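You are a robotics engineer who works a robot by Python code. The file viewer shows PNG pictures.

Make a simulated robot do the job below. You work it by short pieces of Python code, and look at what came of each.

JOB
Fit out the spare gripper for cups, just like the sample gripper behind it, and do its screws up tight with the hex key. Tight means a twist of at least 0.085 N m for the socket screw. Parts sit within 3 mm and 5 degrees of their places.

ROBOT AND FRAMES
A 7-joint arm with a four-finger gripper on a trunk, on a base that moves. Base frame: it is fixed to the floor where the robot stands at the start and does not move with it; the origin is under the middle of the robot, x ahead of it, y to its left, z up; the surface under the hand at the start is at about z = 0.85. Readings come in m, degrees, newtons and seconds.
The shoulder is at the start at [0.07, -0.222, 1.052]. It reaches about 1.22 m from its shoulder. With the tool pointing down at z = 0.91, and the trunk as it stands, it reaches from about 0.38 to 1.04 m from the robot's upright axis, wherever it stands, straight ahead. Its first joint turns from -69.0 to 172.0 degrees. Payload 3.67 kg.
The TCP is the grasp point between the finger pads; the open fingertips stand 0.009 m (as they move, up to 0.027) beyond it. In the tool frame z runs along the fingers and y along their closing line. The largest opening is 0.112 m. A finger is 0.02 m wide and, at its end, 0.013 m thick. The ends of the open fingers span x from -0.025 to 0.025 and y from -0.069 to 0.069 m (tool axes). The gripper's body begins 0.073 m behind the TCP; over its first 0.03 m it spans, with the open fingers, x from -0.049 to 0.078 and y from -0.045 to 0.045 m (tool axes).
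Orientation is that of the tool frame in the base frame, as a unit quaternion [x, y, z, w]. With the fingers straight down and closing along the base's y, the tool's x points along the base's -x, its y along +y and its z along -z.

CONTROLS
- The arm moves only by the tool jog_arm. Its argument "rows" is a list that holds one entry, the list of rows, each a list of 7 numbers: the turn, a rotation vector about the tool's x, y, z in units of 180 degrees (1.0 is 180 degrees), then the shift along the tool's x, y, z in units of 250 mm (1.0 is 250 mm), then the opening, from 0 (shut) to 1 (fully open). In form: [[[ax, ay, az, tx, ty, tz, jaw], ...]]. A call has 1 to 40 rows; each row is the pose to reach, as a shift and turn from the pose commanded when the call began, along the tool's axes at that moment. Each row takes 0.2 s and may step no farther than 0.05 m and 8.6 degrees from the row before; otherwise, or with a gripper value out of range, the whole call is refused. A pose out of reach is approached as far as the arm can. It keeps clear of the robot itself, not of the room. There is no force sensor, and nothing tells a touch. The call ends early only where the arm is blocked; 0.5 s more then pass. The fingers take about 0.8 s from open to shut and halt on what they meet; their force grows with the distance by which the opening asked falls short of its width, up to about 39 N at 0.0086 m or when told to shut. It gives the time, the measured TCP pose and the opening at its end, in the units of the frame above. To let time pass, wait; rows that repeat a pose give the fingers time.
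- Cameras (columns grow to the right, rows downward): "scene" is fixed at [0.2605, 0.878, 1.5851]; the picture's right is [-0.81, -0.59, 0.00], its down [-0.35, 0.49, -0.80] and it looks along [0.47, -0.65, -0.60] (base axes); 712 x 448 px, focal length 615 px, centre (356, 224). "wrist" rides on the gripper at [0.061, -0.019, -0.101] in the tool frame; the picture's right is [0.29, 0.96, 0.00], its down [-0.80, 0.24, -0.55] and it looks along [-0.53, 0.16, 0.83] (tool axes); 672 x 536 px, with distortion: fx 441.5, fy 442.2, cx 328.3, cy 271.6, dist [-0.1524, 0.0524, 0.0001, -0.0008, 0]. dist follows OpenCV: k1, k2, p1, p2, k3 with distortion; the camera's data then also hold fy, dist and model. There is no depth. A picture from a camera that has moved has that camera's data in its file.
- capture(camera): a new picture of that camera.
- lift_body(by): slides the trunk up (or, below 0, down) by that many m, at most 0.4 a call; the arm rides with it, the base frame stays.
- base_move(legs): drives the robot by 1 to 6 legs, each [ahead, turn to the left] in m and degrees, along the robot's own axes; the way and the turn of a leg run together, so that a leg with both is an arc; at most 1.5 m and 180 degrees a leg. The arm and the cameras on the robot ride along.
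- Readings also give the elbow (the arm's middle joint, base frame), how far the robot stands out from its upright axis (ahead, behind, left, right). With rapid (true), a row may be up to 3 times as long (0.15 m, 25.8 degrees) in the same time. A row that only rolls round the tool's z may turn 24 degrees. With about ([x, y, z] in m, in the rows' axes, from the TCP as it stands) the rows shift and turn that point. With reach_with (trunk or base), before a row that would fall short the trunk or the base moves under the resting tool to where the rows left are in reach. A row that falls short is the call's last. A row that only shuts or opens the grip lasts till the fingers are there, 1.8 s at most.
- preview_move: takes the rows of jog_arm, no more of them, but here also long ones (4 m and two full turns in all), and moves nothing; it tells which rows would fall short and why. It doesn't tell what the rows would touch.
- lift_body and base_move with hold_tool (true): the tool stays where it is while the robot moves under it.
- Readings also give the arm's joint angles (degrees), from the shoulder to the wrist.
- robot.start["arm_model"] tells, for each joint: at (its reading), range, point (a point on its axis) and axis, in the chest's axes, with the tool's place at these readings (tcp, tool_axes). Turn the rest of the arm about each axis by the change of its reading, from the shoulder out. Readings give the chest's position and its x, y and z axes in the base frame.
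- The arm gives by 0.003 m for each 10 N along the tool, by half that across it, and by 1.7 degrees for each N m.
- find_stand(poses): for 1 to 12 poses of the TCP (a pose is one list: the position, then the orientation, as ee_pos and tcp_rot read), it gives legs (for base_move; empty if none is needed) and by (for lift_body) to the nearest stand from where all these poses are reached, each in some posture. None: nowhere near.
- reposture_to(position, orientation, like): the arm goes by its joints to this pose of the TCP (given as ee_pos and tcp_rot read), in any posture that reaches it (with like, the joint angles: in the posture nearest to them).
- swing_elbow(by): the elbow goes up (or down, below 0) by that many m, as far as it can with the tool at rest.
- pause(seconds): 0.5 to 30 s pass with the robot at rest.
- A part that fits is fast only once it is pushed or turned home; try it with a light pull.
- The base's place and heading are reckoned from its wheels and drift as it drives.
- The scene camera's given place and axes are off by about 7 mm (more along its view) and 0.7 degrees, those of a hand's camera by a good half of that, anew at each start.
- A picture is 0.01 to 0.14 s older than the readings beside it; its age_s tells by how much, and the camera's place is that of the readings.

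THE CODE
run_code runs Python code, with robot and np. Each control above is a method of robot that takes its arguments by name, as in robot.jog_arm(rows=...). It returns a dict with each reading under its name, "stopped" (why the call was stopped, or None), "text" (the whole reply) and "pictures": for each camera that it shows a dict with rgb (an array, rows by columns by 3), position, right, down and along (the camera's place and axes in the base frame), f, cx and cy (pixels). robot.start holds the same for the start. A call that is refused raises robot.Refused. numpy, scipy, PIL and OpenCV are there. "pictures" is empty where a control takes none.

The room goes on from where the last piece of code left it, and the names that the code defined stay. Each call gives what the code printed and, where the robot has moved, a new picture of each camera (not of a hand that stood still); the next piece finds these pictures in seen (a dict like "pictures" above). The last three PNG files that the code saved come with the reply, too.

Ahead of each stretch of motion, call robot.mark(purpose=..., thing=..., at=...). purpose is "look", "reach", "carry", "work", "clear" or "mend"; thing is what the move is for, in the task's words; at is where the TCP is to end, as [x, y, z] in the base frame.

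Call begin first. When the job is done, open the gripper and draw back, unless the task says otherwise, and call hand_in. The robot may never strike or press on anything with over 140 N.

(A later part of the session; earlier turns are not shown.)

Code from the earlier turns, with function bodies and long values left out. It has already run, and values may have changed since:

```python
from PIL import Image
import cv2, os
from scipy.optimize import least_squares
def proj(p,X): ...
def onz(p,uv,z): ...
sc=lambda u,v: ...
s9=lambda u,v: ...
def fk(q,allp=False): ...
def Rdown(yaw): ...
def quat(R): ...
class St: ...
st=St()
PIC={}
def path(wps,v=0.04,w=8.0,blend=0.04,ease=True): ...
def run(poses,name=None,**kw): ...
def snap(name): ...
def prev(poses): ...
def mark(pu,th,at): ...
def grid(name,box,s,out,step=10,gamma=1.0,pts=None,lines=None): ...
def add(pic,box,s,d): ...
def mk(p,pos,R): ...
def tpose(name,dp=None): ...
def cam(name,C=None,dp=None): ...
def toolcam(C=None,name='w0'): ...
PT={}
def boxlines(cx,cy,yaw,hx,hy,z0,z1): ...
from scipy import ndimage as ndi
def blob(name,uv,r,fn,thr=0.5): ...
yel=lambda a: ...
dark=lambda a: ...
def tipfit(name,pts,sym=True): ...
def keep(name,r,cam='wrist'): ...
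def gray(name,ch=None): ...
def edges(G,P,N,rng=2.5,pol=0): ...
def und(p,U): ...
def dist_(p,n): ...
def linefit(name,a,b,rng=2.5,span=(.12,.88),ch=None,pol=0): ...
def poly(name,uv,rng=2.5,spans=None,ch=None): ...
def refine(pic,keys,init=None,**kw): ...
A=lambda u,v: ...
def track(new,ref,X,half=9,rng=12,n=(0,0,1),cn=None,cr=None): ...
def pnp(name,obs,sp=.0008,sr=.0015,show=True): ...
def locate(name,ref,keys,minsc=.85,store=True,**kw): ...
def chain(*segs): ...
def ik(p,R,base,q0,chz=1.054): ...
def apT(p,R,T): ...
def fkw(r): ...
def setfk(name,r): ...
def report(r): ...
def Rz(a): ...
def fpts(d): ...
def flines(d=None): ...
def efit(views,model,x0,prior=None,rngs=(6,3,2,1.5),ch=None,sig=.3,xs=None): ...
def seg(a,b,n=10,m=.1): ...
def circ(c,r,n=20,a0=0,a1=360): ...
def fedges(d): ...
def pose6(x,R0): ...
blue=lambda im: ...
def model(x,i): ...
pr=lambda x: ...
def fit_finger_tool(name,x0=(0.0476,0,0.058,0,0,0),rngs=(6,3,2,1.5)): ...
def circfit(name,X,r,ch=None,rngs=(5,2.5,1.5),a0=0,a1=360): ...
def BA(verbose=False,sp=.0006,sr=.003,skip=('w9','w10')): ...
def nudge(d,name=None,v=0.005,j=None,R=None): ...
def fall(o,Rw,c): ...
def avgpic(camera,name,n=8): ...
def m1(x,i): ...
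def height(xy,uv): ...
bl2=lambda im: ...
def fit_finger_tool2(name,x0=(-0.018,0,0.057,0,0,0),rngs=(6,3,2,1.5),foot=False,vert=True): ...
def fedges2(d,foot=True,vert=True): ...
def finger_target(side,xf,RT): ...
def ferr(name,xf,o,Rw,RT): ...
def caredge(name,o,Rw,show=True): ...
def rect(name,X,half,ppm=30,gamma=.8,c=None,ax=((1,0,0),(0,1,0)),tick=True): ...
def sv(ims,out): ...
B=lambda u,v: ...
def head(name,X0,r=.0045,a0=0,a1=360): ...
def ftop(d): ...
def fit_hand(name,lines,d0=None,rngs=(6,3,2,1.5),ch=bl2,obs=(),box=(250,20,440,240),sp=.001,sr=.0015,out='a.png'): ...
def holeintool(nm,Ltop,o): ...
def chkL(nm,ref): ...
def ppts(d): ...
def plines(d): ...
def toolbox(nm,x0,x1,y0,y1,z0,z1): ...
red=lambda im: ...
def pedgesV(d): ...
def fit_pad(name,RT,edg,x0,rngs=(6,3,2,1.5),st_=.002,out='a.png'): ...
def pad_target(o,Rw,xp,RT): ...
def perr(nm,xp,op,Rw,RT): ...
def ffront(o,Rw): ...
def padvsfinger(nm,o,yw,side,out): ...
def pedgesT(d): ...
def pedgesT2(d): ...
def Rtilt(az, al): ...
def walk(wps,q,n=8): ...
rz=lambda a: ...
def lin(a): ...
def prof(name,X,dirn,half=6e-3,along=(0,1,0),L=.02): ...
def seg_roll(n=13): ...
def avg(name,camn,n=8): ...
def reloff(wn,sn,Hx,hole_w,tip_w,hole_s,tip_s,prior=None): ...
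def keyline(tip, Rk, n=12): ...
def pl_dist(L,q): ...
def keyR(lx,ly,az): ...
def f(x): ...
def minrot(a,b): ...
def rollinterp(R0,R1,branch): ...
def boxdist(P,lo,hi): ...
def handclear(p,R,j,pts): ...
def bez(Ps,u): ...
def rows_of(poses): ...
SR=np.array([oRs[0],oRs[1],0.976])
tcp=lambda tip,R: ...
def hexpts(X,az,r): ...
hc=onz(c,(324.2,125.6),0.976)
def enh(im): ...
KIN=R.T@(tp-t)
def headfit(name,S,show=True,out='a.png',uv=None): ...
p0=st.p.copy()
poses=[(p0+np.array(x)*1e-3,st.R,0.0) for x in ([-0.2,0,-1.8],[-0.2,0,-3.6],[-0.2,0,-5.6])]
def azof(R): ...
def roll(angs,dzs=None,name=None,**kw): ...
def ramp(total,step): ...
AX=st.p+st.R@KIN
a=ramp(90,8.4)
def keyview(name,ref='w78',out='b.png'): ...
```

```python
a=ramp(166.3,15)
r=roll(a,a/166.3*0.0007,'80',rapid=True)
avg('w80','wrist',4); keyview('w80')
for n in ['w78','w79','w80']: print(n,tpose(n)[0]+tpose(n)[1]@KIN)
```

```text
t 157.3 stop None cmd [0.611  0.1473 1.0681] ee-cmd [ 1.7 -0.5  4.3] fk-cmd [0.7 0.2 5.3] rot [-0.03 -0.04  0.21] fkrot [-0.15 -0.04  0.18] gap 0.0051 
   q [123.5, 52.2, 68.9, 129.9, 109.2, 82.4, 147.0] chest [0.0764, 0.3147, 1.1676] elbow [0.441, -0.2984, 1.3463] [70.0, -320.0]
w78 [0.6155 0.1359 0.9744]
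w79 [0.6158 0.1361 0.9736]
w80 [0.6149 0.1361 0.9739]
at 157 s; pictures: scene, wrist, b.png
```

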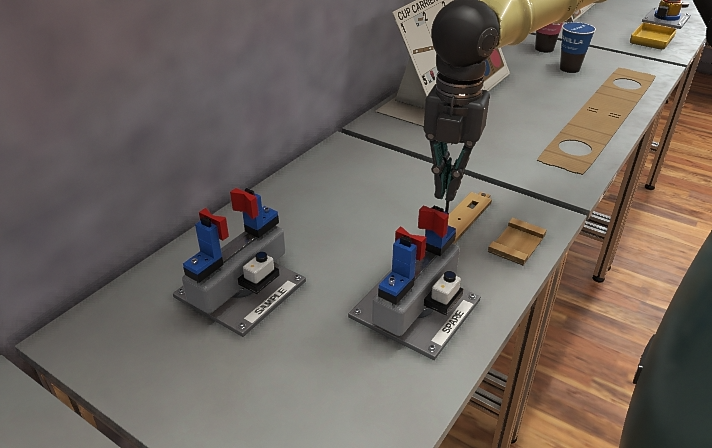

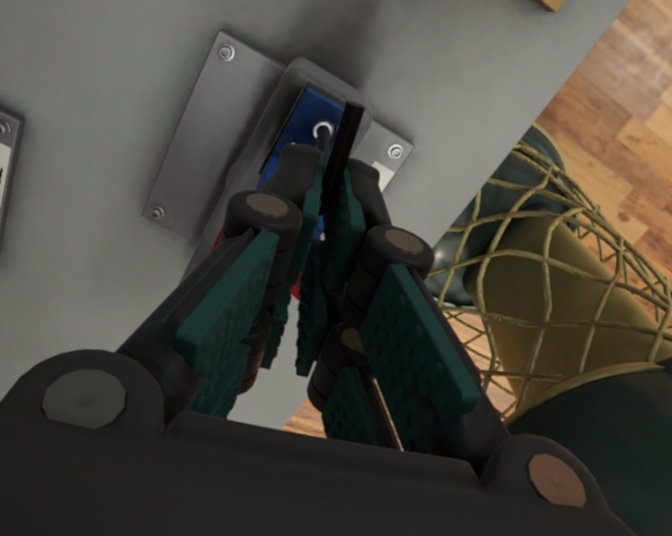

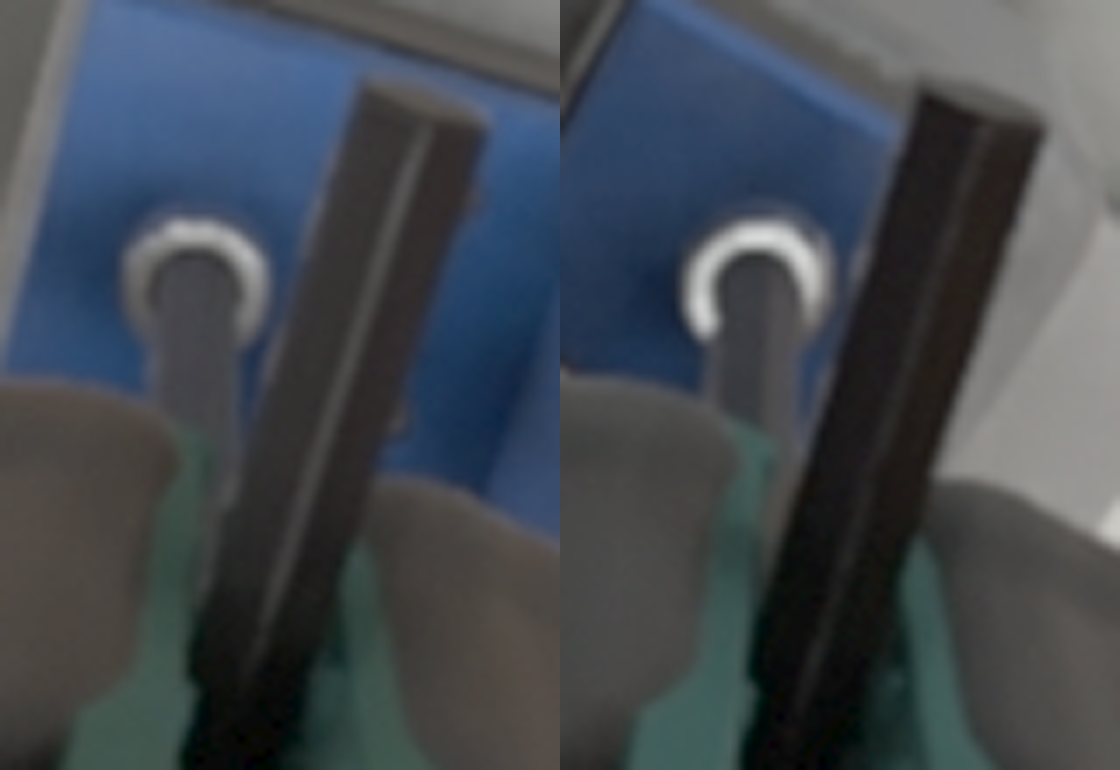

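```python
BK=['boltR','boltL','boltR2','boltL2','boltL3','SboltR','nailL','shR']
print({k:PT[k].round(4).tolist() for k in BK})
for n in ['w78','w79','w80']:
    c=cam(n); U=proj(c,[PT[k] for k in BK]); print(n,{k:u.round(1).tolist() for k,u in zip(BK,U)})
ims=[]
for n in ['w78','w79','w80']:
    row=[rect(n,PT[k],0.007,ppm=14,gamma=.9) for k in ['boltR','boltL','boltR2','boltL3','SboltR','nailL']]
    ims.append(np.concatenate(row,1))
Image.fromarray(np.concatenate(ims,0)).save('a.png')
```

```text
{'boltR': [0.5456, 0.1469, 0.8636], 'boltL': [0.5417, 0.2847, 0.8637], 'boltR2': [0.6832, 0.1504, 0.8634], 'boltL2': [0.6777, 0.2903, 0.862], 'boltL3': [0.6787, 0.289, 0.8637], 'SboltR': [0.8122, 0.2835, 0.8618], 'nailL': [0.667, 0.0461, 0.8565], 'shR': [0.669, -0.0356, 0.8606]}
w78 {'boltR': [375.1, -14.6], 'boltL': [562.4, 58.2], 'boltR2': [314.9, 179.3], 'boltL2': [479.6, 224.3], 'boltL3': [478.2, 225.9], 'SboltR': [406.5, 339.3], 'nailL': [185.9, 116.1], 'shR': [74.9, 89.4]}
w79 {'boltR': [227.7, 38.1], 'boltL': [275.4, -239.3], 'boltR2': [422.2, 98.1], 'boltL2': [508.7, -136.2], 'boltL3': [510.2, -133.5], 'SboltR': [683.7, -29.7], 'nailL': [350.3, 214.4], 'shR': [322.0, 295.3]}
w80 {'boltR': [396.6, 151.5], 'boltL': [306.1, 284.4], 'boltR2': [226.2, 51.5], 'boltL2': [158.7, 214.8], 'boltL3': [157.4, 213.9], 'SboltR': [2.5, 126.4], 'nailL': [329.5, -87.9], 'shR': [411.1, -267.4]}
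at 157 s; pictures: a.png
```

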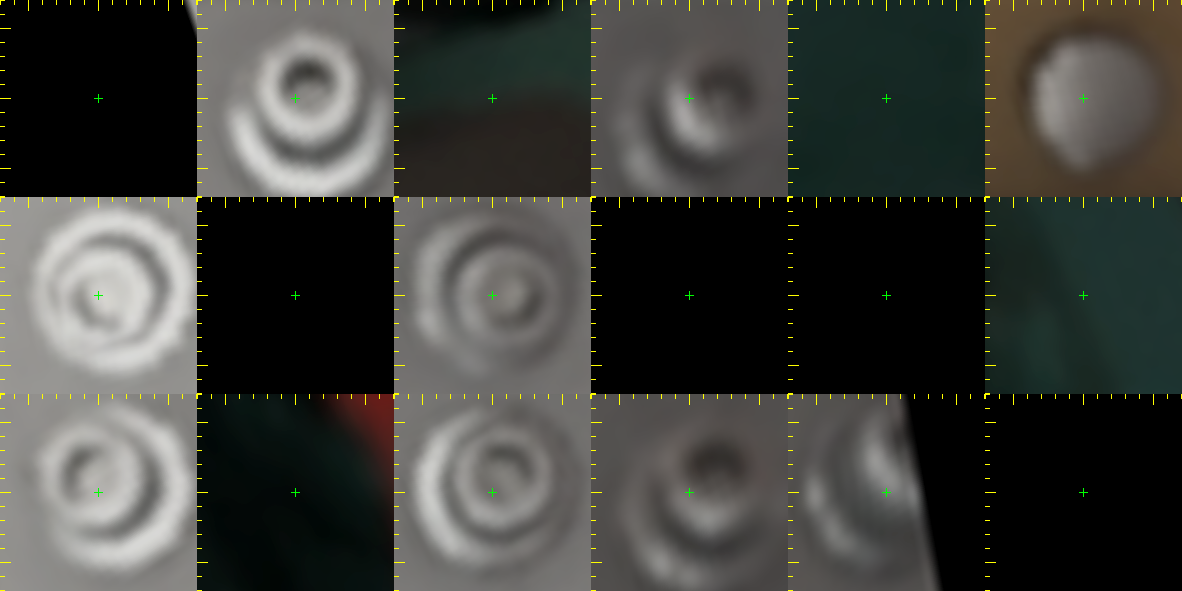

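```python
def rollback(az_to,name,lift=0.0105,drop=0.002,shift=(0,0)):
    ax=st.p+st.R@KIN; a0=st.az; poses=[]
    poses.append((tcp(ax+[0,0,lift*.45],Rdown(a0+1.5)),Rdown(a0+1.5),0.))
    poses.append((tcp(ax+[0,0,lift*.9],Rdown(a0+3)),Rdown(a0+3),0.))
    A=a0+3+ramp(az_to-a0-3,24.5); n=len(A)
    for i,a in enumerate(A):
        z=lift-drop*np.clip((i-(n-4))/3,0,1); s_=(i+1)/n
        poses.append((tcp(ax+[shift[0]*s_,shift[1]*s_,z],Rdown(a)),Rdown(a),0.))
    r=run(poses,name,rapid=True); st.az=az_to; avg('w'+name,'wrist',4); return r
r=rollback(230.5,'81')
t,R=tpose('w81'); print(t+R@KIN)
headfit('w81',np.array([0.6157,0.1358,0.9762]))
```

```text
t 161.0 stop None cmd [0.6214 0.1451 1.0766] ee-cmd [ 1.1 -0.3  1.2] fk-cmd [ 0.6 -1.6  2.6] rot [ 0.1  0.2 -0.1] fkrot [ 0.1   0.25 -0.08] gap 0.0051 
   q [103.2, 54.3, 92.5, 128.4, 104.5, 95.5, -155.6] chest [0.0769, 0.3145, 1.1681] elbow [0.4678, -0.3096, 1.2445] [330.0, -10.0]
[0.6142 0.1347 0.9798]
head px [320.7993 131.0909] tip-head [-1.53 -1.09  3.56]
at 161 s; pictures: scene, wrist, a.png
```

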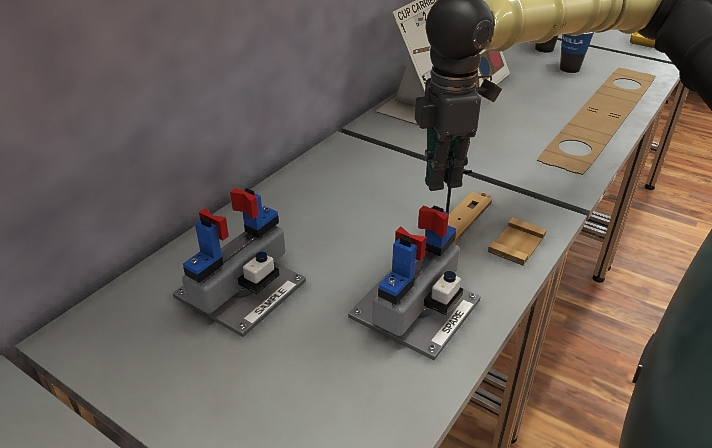

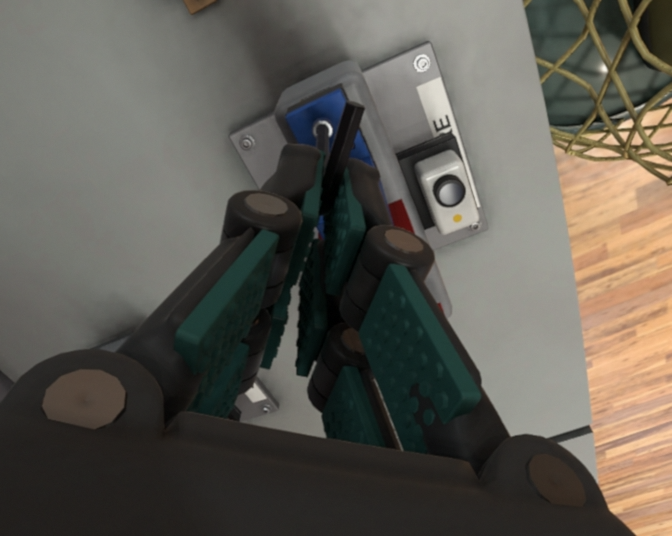

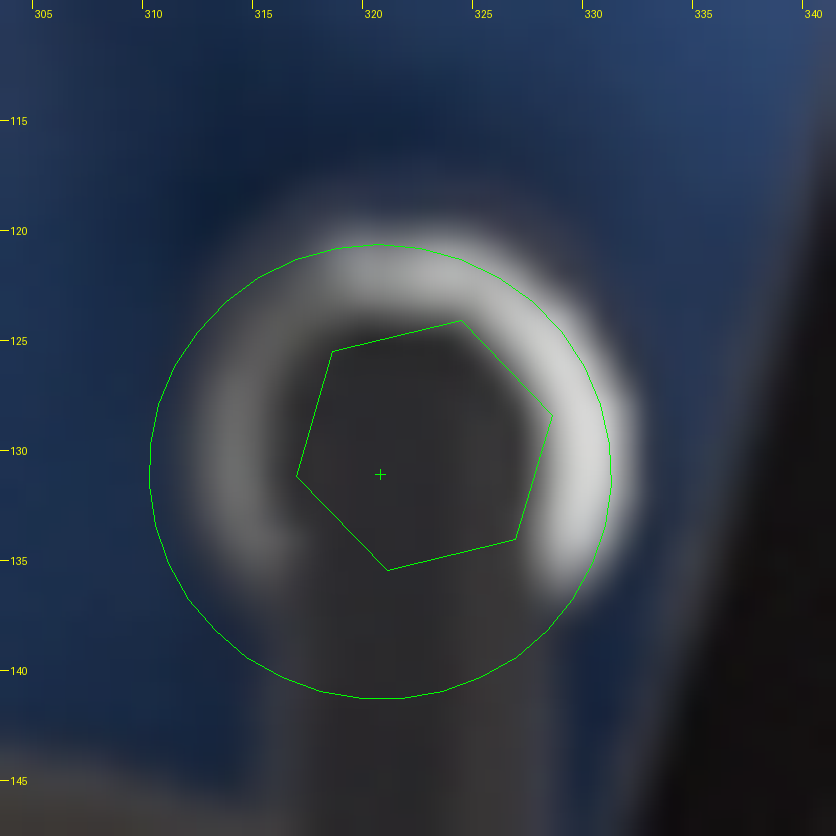

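```python
def ringfit(name,u0=(322.6,129.5),show=False):
    G=PIC[name]['rgb'][...,0].astype(float); u=np.array(u0,float); rr=np.arange(5.5,11.5,0.1)
    for it in range(4):
        pts=[]
        for a in np.radians(np.arange(-112,113,8)):
            d=np.array([np.sin(a),-np.cos(a)]); Q=u+rr[:,None]*d; pv=ndi.map_coordinates(G,[Q[:,1],Q[:,0]],order=3)
            i=pv.argmax(); lo=max(pv[:i+1].min(),pv[i:].min()); w=np.clip(pv-(lo+pv[i])/2,0,None)
            if 2<i<len(rr)-3 and w.sum()>0: pts.append(u+d*(w@rr)/w.sum())
        pts=np.array(pts)
        s=least_squares(lambda x:np.r_[np.linalg.norm((pts-x[:2])/[1,.985],axis=1)-x[2],(x[2]-8.3)*1.5],[*u,8.3],loss='soft_l1',f_scale=.3); u=s.x[:2]
    if show: print(name,s.x.round(2),len(pts),np.std(s.fun).round(2))
    return u
for n,u0 in [('w76',(324,126)),('w77',(323,128)),('w78',(322.6,131)),('w79',(322.6,131)),('w80',(322.6,131)),('w81',(322.6,130))]: ringfit(n,u0,True)
d=headfit('w81',np.array([0,0,0.9765]),uv=ringfit('w81'))
```

```text
w76 [324.33 125.9    8.2 ] 29 0.42
w77 [323.28 127.38   8.42] 29 0.11
w78 [322.43 130.8    8.47] 29 0.2
w79 [322.28 131.11   8.31] 29 0.11
w80 [322.62 131.18   8.1 ] 29 0.13
w81 [322.12 129.88   8.1 ] 29 0.14
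head px [322.1183 129.8775] tip-head [-0.69 -0.72  3.26]
at 161 s; pictures: a.png
```

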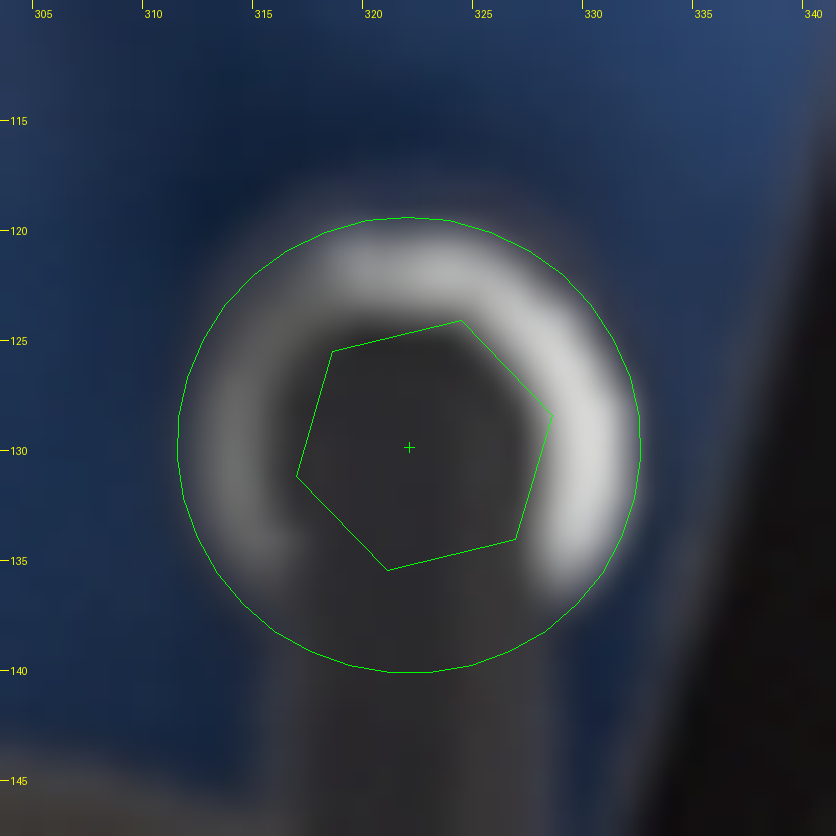

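```python
def tipz(name): t,R=tpose(name); return t+R@KIN
def insert(d,zcmd,name):
    p0=st.p.copy(); dz=zcmd-(st.p+st.R@KIN)[2]
    poses=[(p0+np.array([-d[0],-d[1],dz*f]),st.R,0.0) for f in (0.15,0.5,1.0)]
    r=run(poses,name); avg('w'+name,'wrist',4); print('tip',tipz('w'+name),'cmd tip',st.p+st.R@KIN); ringfit('w'+name,(322.6,131),True); return r
r=insert(d,0.9700,'82'); keyview('w82')
```

```text
t 161.8 stop None cmd [0.6221 0.1458 1.0695] ee-cmd [0.7 0.4 2.3] fk-cmd [ 0.7 -0.9  4.1] rot [-0.16  0.21 -0.2 ] fkrot [-0.25  0.12 -0.22] gap 0.0051 
   q [103.0, 54.0, 92.0, 128.5, 103.8, 95.3, -155.2] chest [0.0768, 0.3143, 1.1681] elbow [0.4699, -0.3059, 1.2453] [330.0, -10.0]
tip [0.6152 0.1355 0.9742] cmd tip [0.6147 0.1369 0.97  ]
w82 [322.1  130.7    8.29] 29 0.14
at 162 s; pictures: scene, wrist, b.png
```

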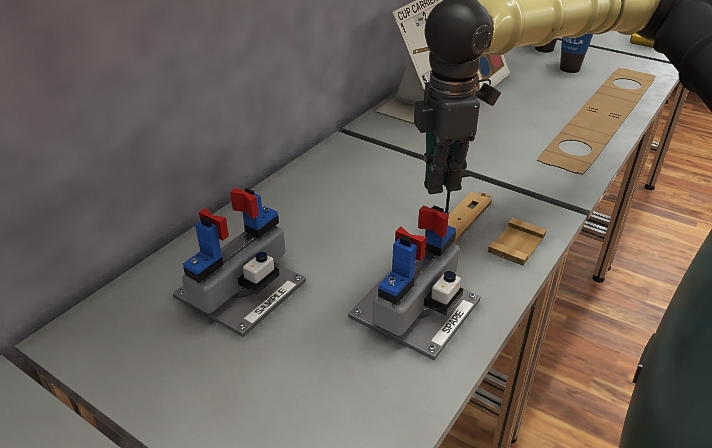

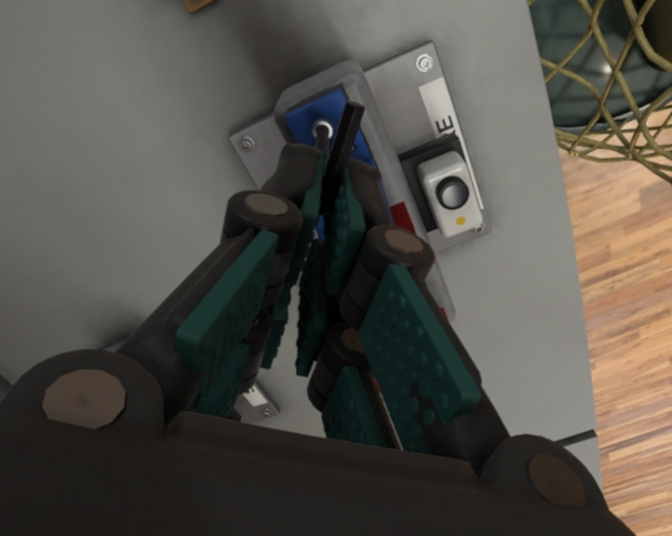

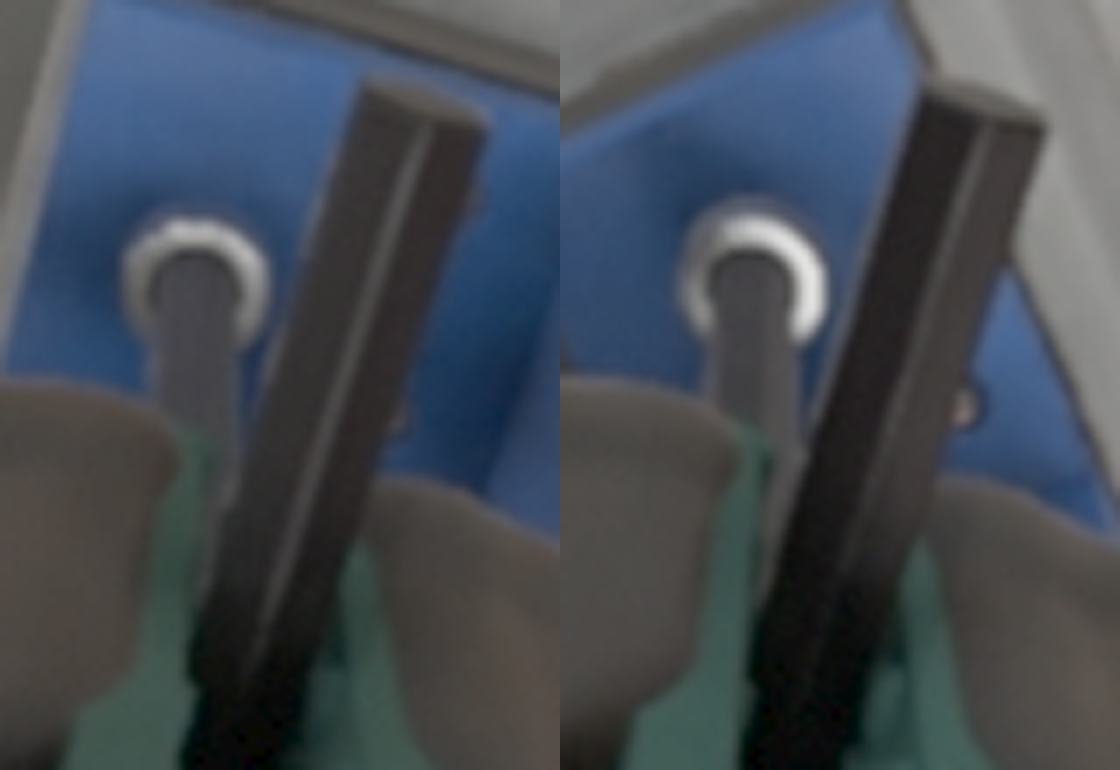

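```python
def dz_between(n,ref,keys,**kw):
    obs=[]
    for k in keys:
        X=PT[k] if isinstance(k,str) else np.array(k)
        o,s_=track(n,ref,X,**kw)
        if s_>.9: obs.append((X,o))
    pnp(n,obs,sp=.002,sr=.003,show=False)
    res=np.array([proj(cam(n),X)[0]-o for X,o in obs])
    print(n,'vs',ref,'n',len(obs),'rms',res.std().round(2),'tip move',((tipz(n)-tipz(ref))*1e3).round(2)); return tipz(n)-tipz(ref)
a=ramp(305.2,20)
r=roll(a,a/305.2*0.0014,'83',rapid=True)
avg('w83','wrist',4); keyview('w83'); print(tipz('w83')); ringfit('w83',(322.6,131),True)
c=cam('w80')
E80=['boltR','boltR2','boltL3']+[onz(c,u,z) for u,z in [((219,31),.857),((413,143),.857),((143,212),.857),((25,117),.857),((552,10),.863)]]
dz_between('w83','w80',E80,half=8)
```

```text
t 165.5 stop None cmd [0.6117 0.1481 1.0681] ee-cmd [ 1.3 -0.6  4. ] fk-cmd [ 0.9 -1.5  4.4] rot [-0.3   0.17  0.12] fkrot [-0.29  0.25  0.03] gap 0.0051 
   q [121.9, 52.5, 70.6, 129.7, 108.9, 83.6, 147.3] chest [0.0766, 0.3146, 1.1674] elbow [0.442, -0.2975, 1.3377] [70.0, -320.0]
[0.6152 0.1348 0.9731]
w83 [322.47 132.01   8.1 ] 29 0.13
w83 vs w80 n 8 rms 0.04 tip move [ 0.18 -0.37 -0.97]
at 165 s; pictures: scene, wrist, b.png
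```

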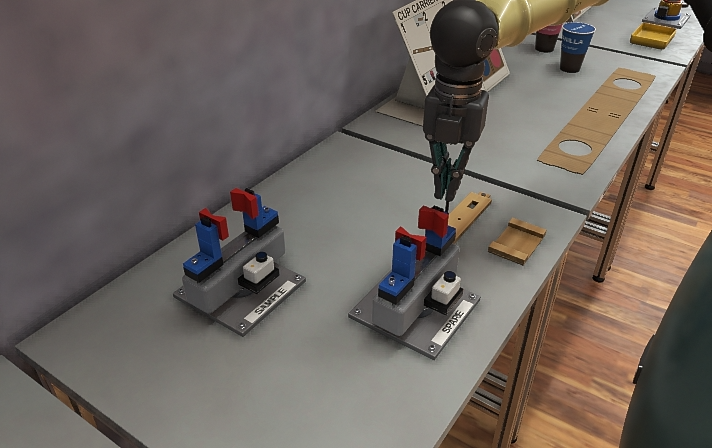

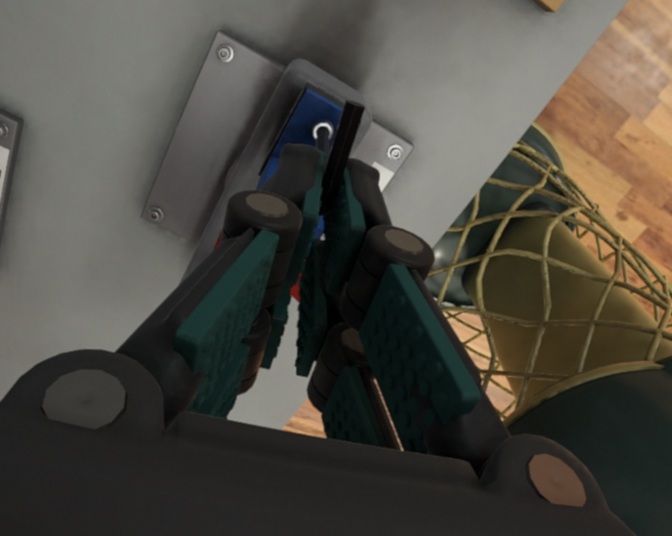

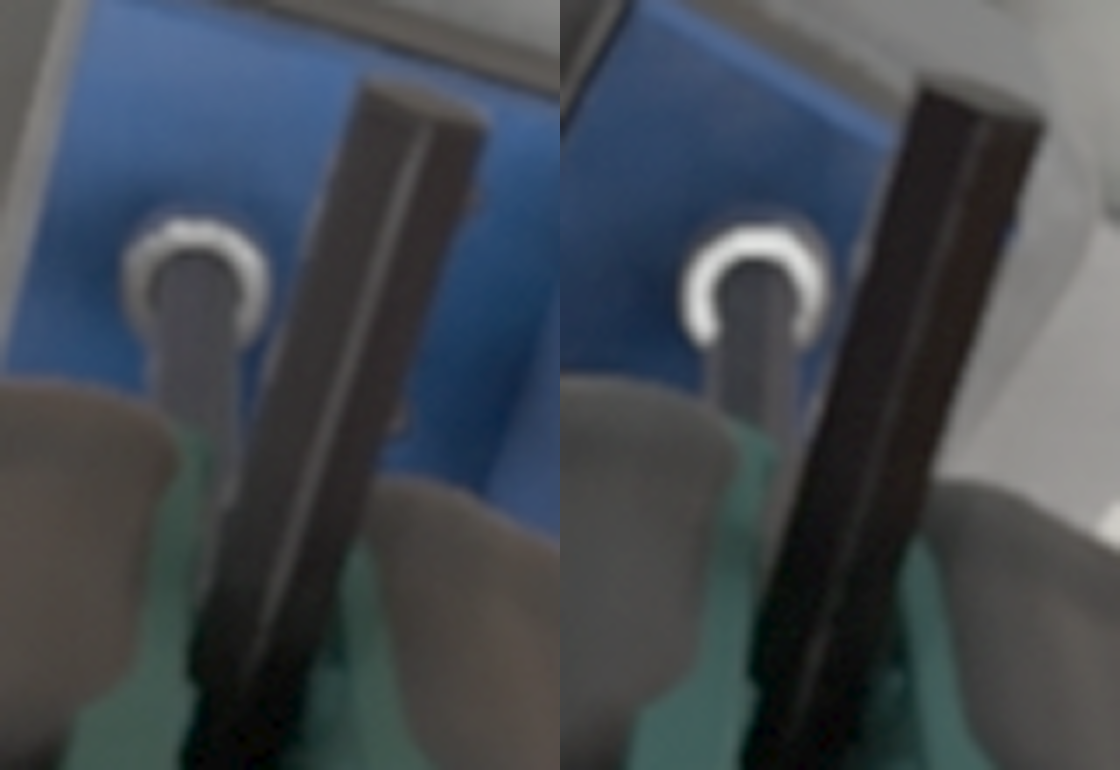

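```python
print(PT['Sscr'],PT['scrR'],PT['scrL'])
ims=[]
for n in ['w69','w70','w71','w73']:
    c=cam(n); print(n,c['position'].round(3),proj(c,[SR[0],SR[1],0.97]).round(1))
    ims.append(rect(n,[SR[0],SR[1],0.968],0.014,ppm=16,gamma=.6,ax=((1,0,0),(0,0,1))))
sv(ims,'a.png')
ims=[rect(n,[PT['Sscr'][0],PT['Sscr'][1],0.968],0.014,ppm=16,gamma=.6,ax=((1,0,0),(0,0,1))) for n in ['w68','w69','w70','w73']]
sv(ims,'b.png')
```

```text
[0.8774 0.4369 0.9704] [ 0.6689 -0.0354  0.8705] [0.6679 0.0093 0.87  ]
w69 [ 0.687 -0.185  0.953] [[317.2 393.4]]
w70 [ 0.686 -0.184  0.947] [[315.9 401.4]]
w71 [ 0.687 -0.184  0.939] [[313.8 411.1]]
w73 [ 0.687 -0.184  0.938] [[314.  412.6]]
at 165 s; pictures: a.png, b.png
```

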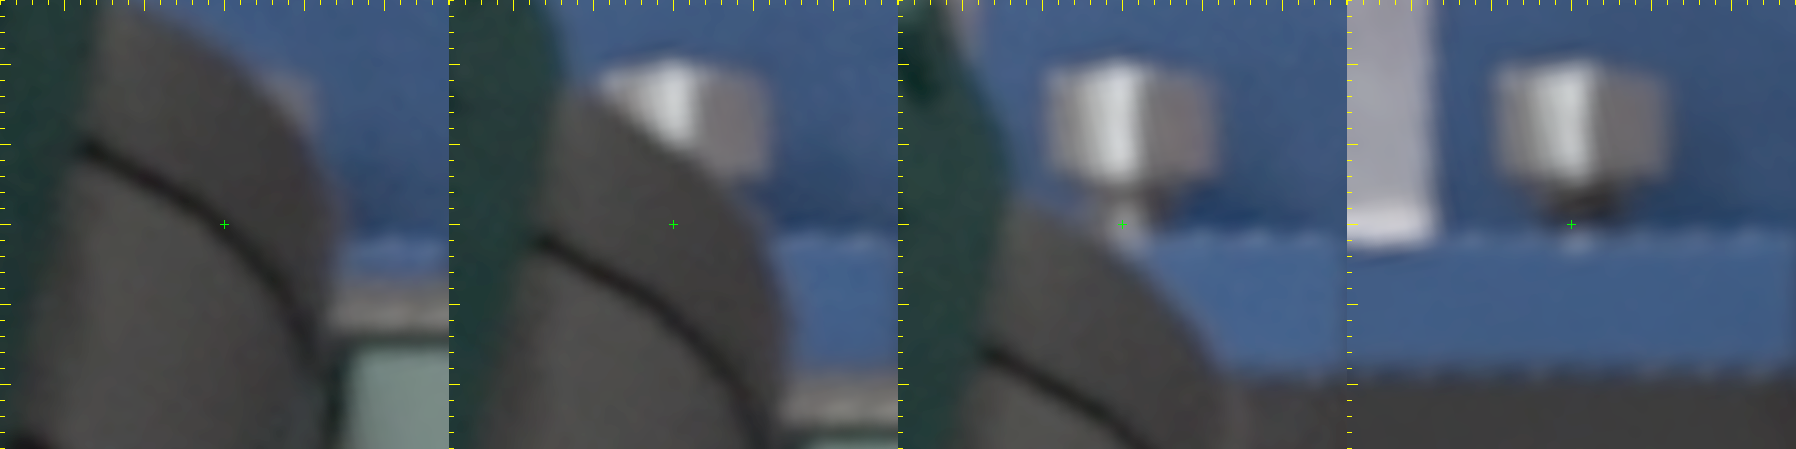

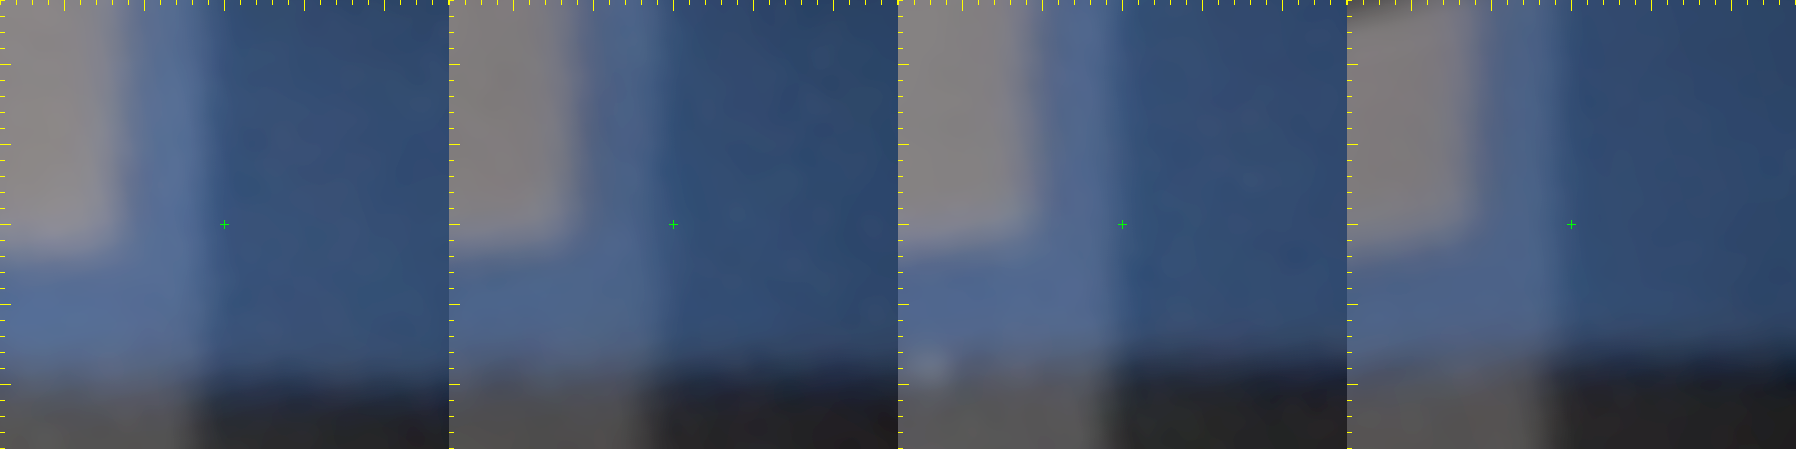

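```python
def vprof(n,X,dx=(-.002,.002),zs=np.arange(0.950,0.984,0.0005)):
    c=cam(n); out=[]
    for x in np.linspace(*dx,7):
        U=proj(c,[[X[0]+x,X[1],z] for z in zs]); out.append([ndi.map_coordinates(PIC[n]['rgb'][...,k].astype(float),[U[:,1],U[:,0]],order=3) for k in (0,2)])
    return zs,np.mean(out,0)
z,a1=vprof('w73',SR,(0.002,0.0045)); z,a2=vprof('w73',SR,(0.008,0.012)); z,a3=vprof('w73',SR,(-0.001,0.001))
for row in np.c_[z*1e3,a1[0],a1[1],a2[0],a2[1],a3[0]][::-1]: print(row.round(1))
ims=[rect(n,[0.8815,0.2727,0.968],0.018,ppm=12,gamma=.6,ax=((1,0,0),(0,0,1))) for n in ['w68','w69','w70','w73']]
sv(ims,'b.png')
```

```text
[984.   25.2  77.7  23.6  75.2  24.7]
[983.5  24.8  77.7  23.1  75.5  24.4]
[983.   24.9  77.5  23.   75.4  24.4]
[982.5  24.6  76.8  23.1  75.   24.1]
[982.   23.2  74.8  22.6  74.2  23.5]
[981.5  22.3  73.2  22.1  73.4  23.1]
[981.   22.5  73.   21.9  72.6  23. ]
[980.5  22.4  72.6  21.4  71.9  23.1]
[980.   22.   72.1  21.3  71.6  23.6]
[979.5  22.1  71.7  21.7  71.3  22.3]
[979.   22.7  70.   22.   71.3  23.2]
[978.5  25.1  67.8  21.9  70.9  37.9]
[978.   32.6  67.9  21.4  70.1  69.5]
[977.5  44.1  70.2  20.8  68.9 108.1]
[977.   53.8  70.5  20.8  68.  137. ]
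[976.5  58.6  67.8  20.9  67.6 151. ]
[976.   60.3  64.9  20.7  67.  153.2]
[975.5  60.7  62.8  20.5  65.9 149.8]
[975.   61.   62.   19.9  64.8 144.6]
[974.5  61.3  62.2  19.4  63.9 141.1]
[974.   61.2  62.2  19.2  63.2 140.7]
[973.5  60.7  61.7  18.9  62.5 141.3]
[973.   60.3  61.3  18.4  61.9 140.6]
[972.5  59.2  60.8  18.2  61.5 135.8]
[972.   56.2  58.5  18.2  61.3 123.4]
[971.5  48.6  52.4  18.2  61.2 101.7]
[971.   36.6  42.8  17.9  60.8  74. ]
[970.5  26.1  35.2  17.4  60.   48.7]
[970.   20.1  32.3  16.4  59.   31.2]
[969.5  17.2  32.1  15.4  58.   23.1]
[969.   15.3  33.2  13.9  56.6  20.9]
[968.5  14.3  36.9  13.3  57.6  18.3]
[968.   17.3  46.8  17.4  65.1  22.2]
[967.5  25.2  63.3  26.1  78.4  35.5]
[967.   31.5  78.7  31.8  88.9  46.6]
[966.5  32.6  87.2  31.4  91.6  45.8]
[966.   29.8  89.1  28.4  90.   35.5]
[965.5  27.1  88.8  26.1  88.5  28.5]
[965.   26.2  88.5  25.8  87.7  26.4]
[964.5  26.1  88.1  25.9  87.2  26.1]
[964.   26.   87.6  25.3  86.8  26.2]
[963.5  26.1  87.4  24.9  86.1  25.9]
[963.   26.3  87.4  24.8  85.7  25.4]
[962.5  26.1  87.3  24.8  85.6  25.9]
[962.   25.8  86.9  25.   85.   25.7]
[961.5  25.9  86.7  25.4  84.7  25.5]
[961.   26.8  86.4  25.8  84.4  26. ]
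[960.5  27.8  84.4  26.6  82.8  26.7]
[960.   27.5  78.3  27.1  77.4  26.5]
[959.5  25.5  67.   26.8  67.5  24.5]
[959.   23.8  53.7  27.1  55.6  22.5]
[958.5  22.6  40.7  26.2  42.7  21.4]
[958.   22.4  31.   23.5  31.   21.9]
[957.5  23.   26.1  22.4  25.2  23.3]
[957.   23.5  24.2  22.8  23.4  23.8]
[956.5  23.8  23.8  23.2  22.8  23.6]
[956.   24.   23.9  23.3  22.8  23.8]
[955.5  23.9  23.6  23.4  22.9  24. ]
[955.   23.7  23.6  23.5  23.   24. ]
[954.5  23.9  24.   23.6  23.1  24. ]
[954.   24.   23.9  23.5  23.   24.4]
[953.5  24.2  23.9  23.3  22.8  24.4]
[953.   24.2  24.   23.   22.7  23.7]
[952.5  24.   24.1  22.6  22.5  23.4]
[952.   24.   24.3  22.7  22.7  23. ]
[951.5  23.5  23.6  23.2  22.9  22.8]
[951.   24.   23.1  23.3  23.   26.4]
[950.5  27.4  25.1  23.   23.2  36.4]
[950.   33.1  29.9  23.   23.2  47.8]
at 165 s; pictures: b.png
```

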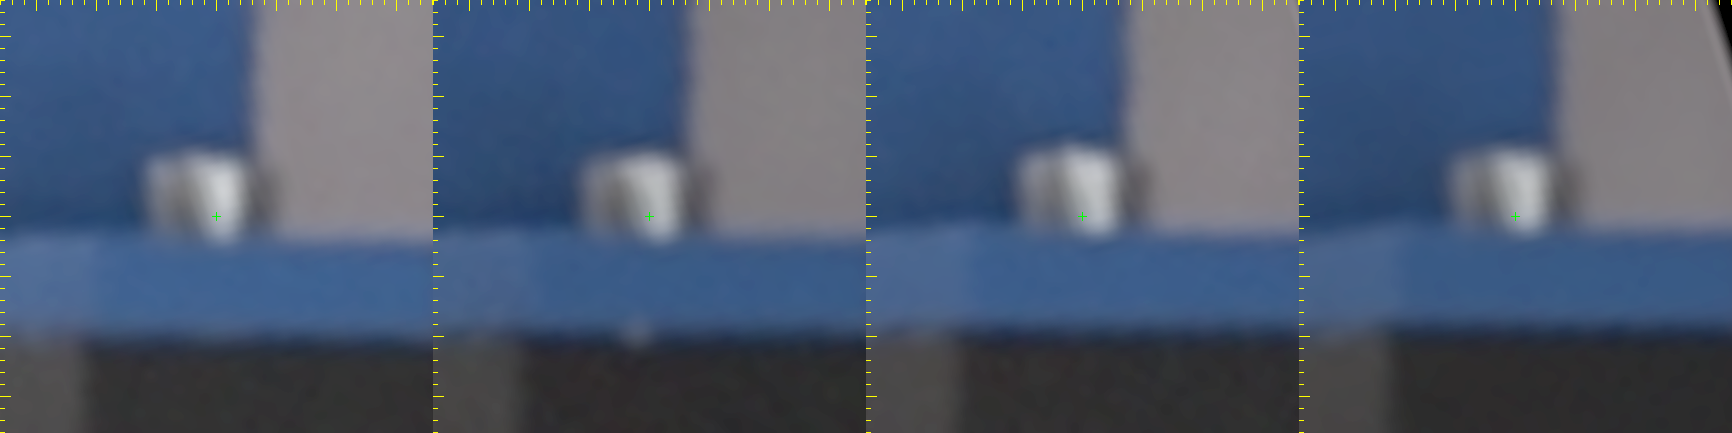

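```python
r=rollback(230.5,'84',lift=0.0100,drop=0.002)
print(tipz('w84'))
HZ=0.9756
d=headfit('w84',np.array([0,0,HZ]),uv=ringfit('w84',show=True))
```

```text
t 169.1 stop None cmd [0.6221 0.1458 1.0761] ee-cmd [2.4 0.8 1.5] fk-cmd [1.2 0.2 2.4] rot [-0.16  0.21  0.05] fkrot [-0.1   0.13 -0.07] gap 0.0051 
   q [103.2, 53.9, 92.6, 128.2, 104.4, 95.7, -155.4] chest [0.0767, 0.3149, 1.1663] elbow [0.4734, -0.3062, 1.2425] [330.0, -10.0]
[0.6156 0.1369 0.979 ]
w84 [322.95 124.84   8.02] 29 0.18
head px [322.9472 124.8361] tip-head [0.61 1.31 3.42]
at 169 s; pictures: scene, wrist, a.png
```

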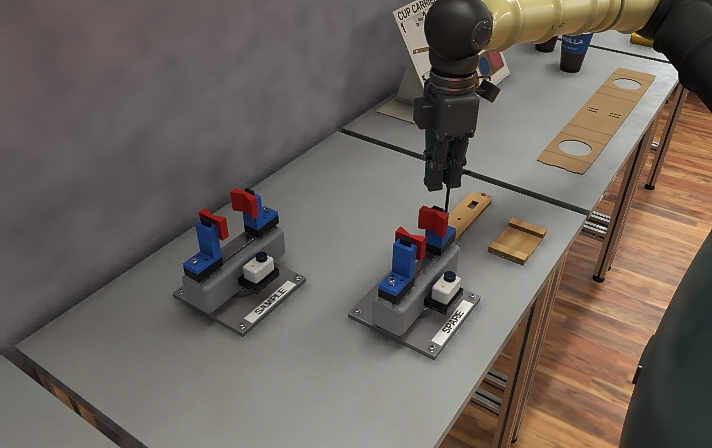

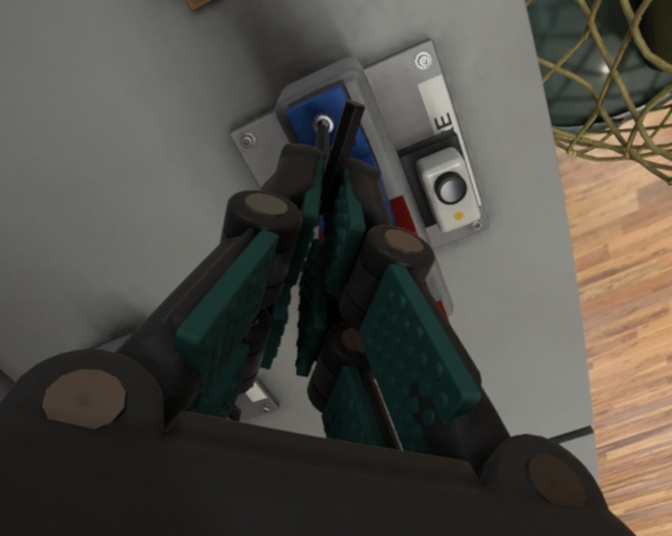

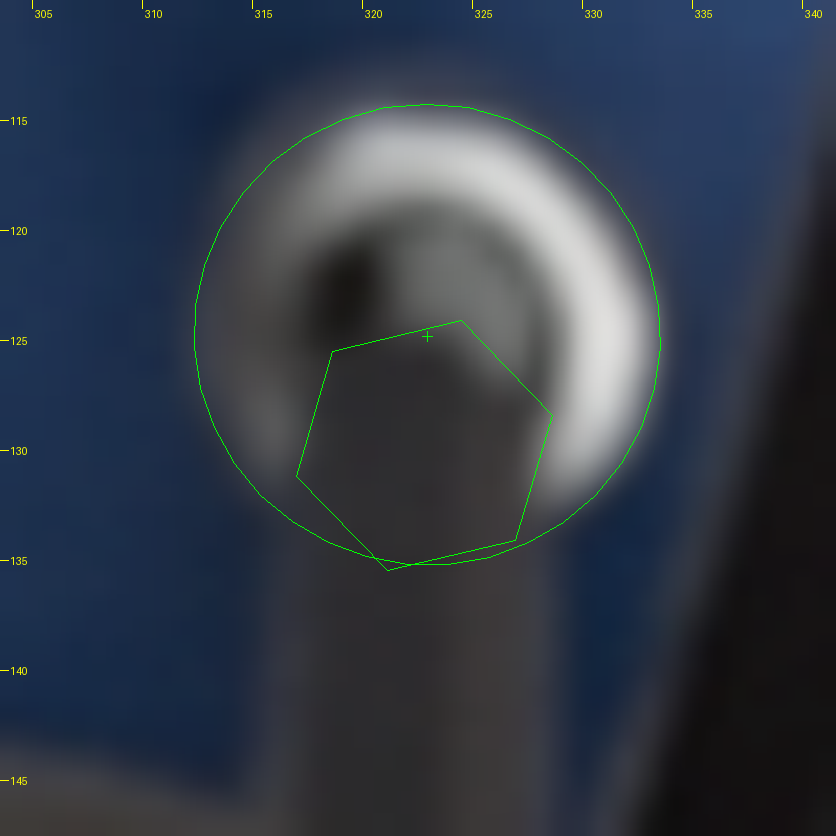

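```python
KIN[0]=0.0113
def seated(name,zexp):
    u=ringfit(name,(322.6,131)); z=tipz(name)[2]
    ok=abs(u[0]-322.4)<1.0 and 130.2<u[1]<133.2 and z<zexp+0.0013
    print('seated?',ok,u.round(2),round(z,4)); return ok
def stroke(total,sink,name,step=20):
    a=ramp(total,step); r=roll(a,a/total*sink,name,rapid=step>8.5); avg('w'+name,'wrist',4); print('tip',tipz('w'+name),'az',st.az); ringfit('w'+name,(322.6,131),True); return r
r=insert([0.0007,0.00135],0.9692,'85')
if seated('w85',0.9731):
    r=stroke(305.2,0.0012,'86'); dz_between('w86','w80',E80,half=8); keyview('w86')
else: keyview('w85')
```

```text
t 170.0 stop None cmd [0.6214 0.1444 1.0687] ee-cmd [1.8 0.1 2.7] fk-cmd [1.9 0.  3. ] rot [ 0.1  0.2 -0.2] fkrot [ 0.1   0.15 -0.25] gap 0.0051 
   q [102.1, 54.3, 93.2, 128.5, 103.8, 95.7, -155.3] chest [0.0774, 0.3153, 1.1648] elbow [0.473, -0.3073, 1.2398] [330.0, -10.0]
tip [0.6158 0.136  0.9722] cmd tip [0.6142 0.1357 0.9692]
w85 [322.37 131.88   8.32] 29 0.14
seated? True [322.37 131.88] 0.9722
t 173.8 stop None cmd [0.6112 0.1466 1.0675] ee-cmd [ 2.  -0.4  4.4] fk-cmd [1.6 0.5 3.7] rot [ 0.11  0.14 -0.36] fkrot [ 0.05  0.18 -0.14] gap 0.0051 
   q [120.4, 53.0, 72.6, 129.8, 108.6, 84.5, 147.8] chest [0.0777, 0.3149, 1.1646] elbow [0.4435, -0.3017, 1.325] [20.0, -320.0]
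tip [0.6155 0.1363 0.9716] az -74.69999999999999
w86 [321.9  131.8    8.25] 29 0.16
w86 vs w80 n 7 rms 0.06 tip move [-0.25 -0.31 -1.94]
at 174 s; pictures: scene, wrist, b.png
```

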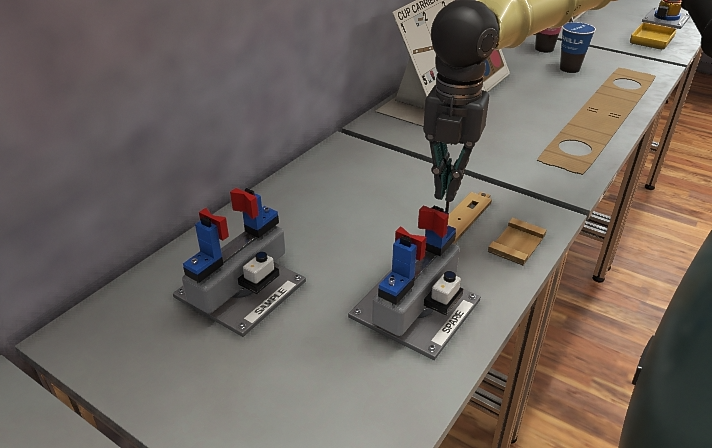

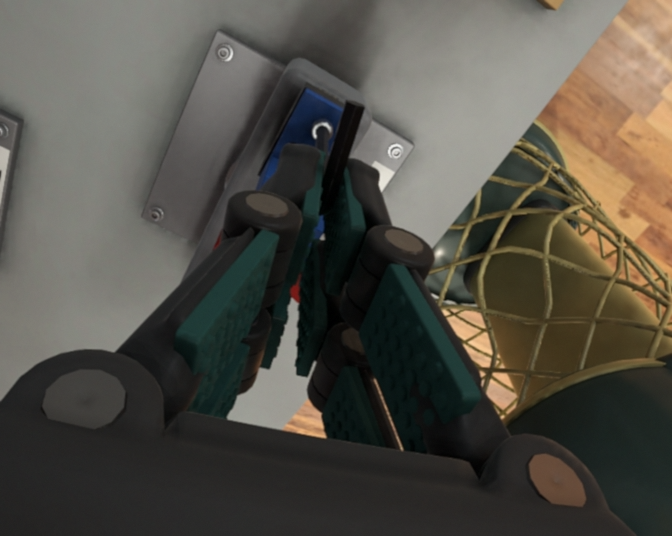

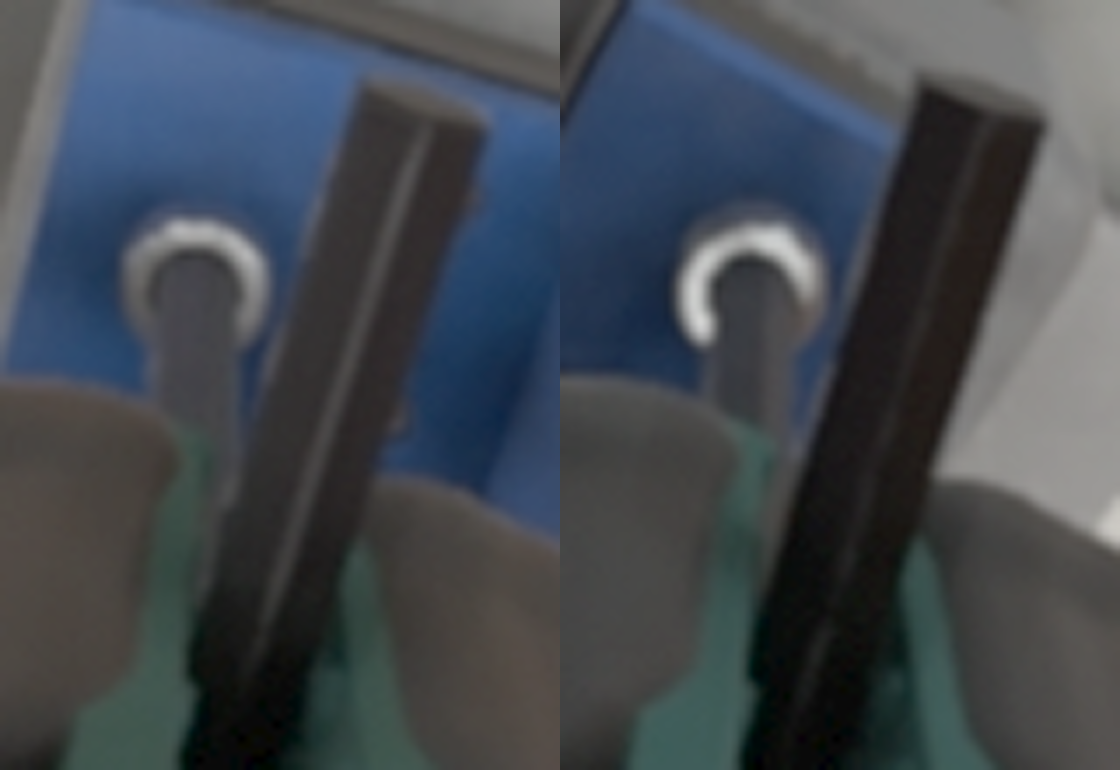

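```python
def armpos(name):
    I=PIC[name]['rgb'].astype(float); G=I.max(-1); out=[]
    for v in range(112,130):
        uc=352.4-(v-112)*0.315; us=uc+np.arange(-24,17,.1); pv=ndi.map_coordinates(G,[np.full(len(us),v),us],order=3); g=ndi.gaussian_filter1d(pv,4,order=1)
        k=170; sc=-g[:len(us)-k]+g[k:]; i=sc.argmax()
        l=max(i-10,0)+np.argmin(g[max(i-10,0):i+11]); r_=i+k-10+np.argmax(g[i+k-10:i+k+11]); out.append((us[l]-uc,us[r_]-uc))
    return np.median(out,0)
for n in ['w76','w77','w78','w79','w80','w81','w82','w83','w84','w85','w86']: print(n,armpos(n).round(2))
r=rollback(230.5,'87',lift=0.0100,drop=0.002)
print(tipz('w87'))
HZ=0.9745
d=headfit('w87',np.array([0,0,HZ]),uv=ringfit('w87',(322.6,128),show=True))
```

```text
w76 [-12.55   3.25]
w77 [-9.8  6.9]
w78 [-9.75  6.75]
w79 [-9.4  8.6]
w80 [-7.6 10.4]
w81 [-7.55 10.45]
w82 [-7.45 10.55]
w83 [-7.9  10.05]
w84 [-15.4    0.45]
w85 [-7.6 10.4]
w86 [-7.75 10.25]
t 177.5 stop None cmd [0.6214 0.1444 1.0755] ee-cmd [ 1.6 -0.3  2.1] fk-cmd [ 0.7 -0.1  3.2] rot [0.04 0.05 0.16] fkrot [0.07 0.1  0.06] gap 0.0051 
   q [101.5, 54.2, 94.2, 128.5, 103.8, 96.3, -155.4] chest [0.0767, 0.3148, 1.1696] elbow [0.4721, -0.3087, 1.2388] [330.0, -10.0]
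[0.6147 0.1358 0.9792]
w87 [322.44 127.19   8.  ] 29 0.19
head px [322.4417 127.1903] tip-head [-0.02  0.28  4.7 ]
at 178 s; pictures: scene, wrist, a.png
```

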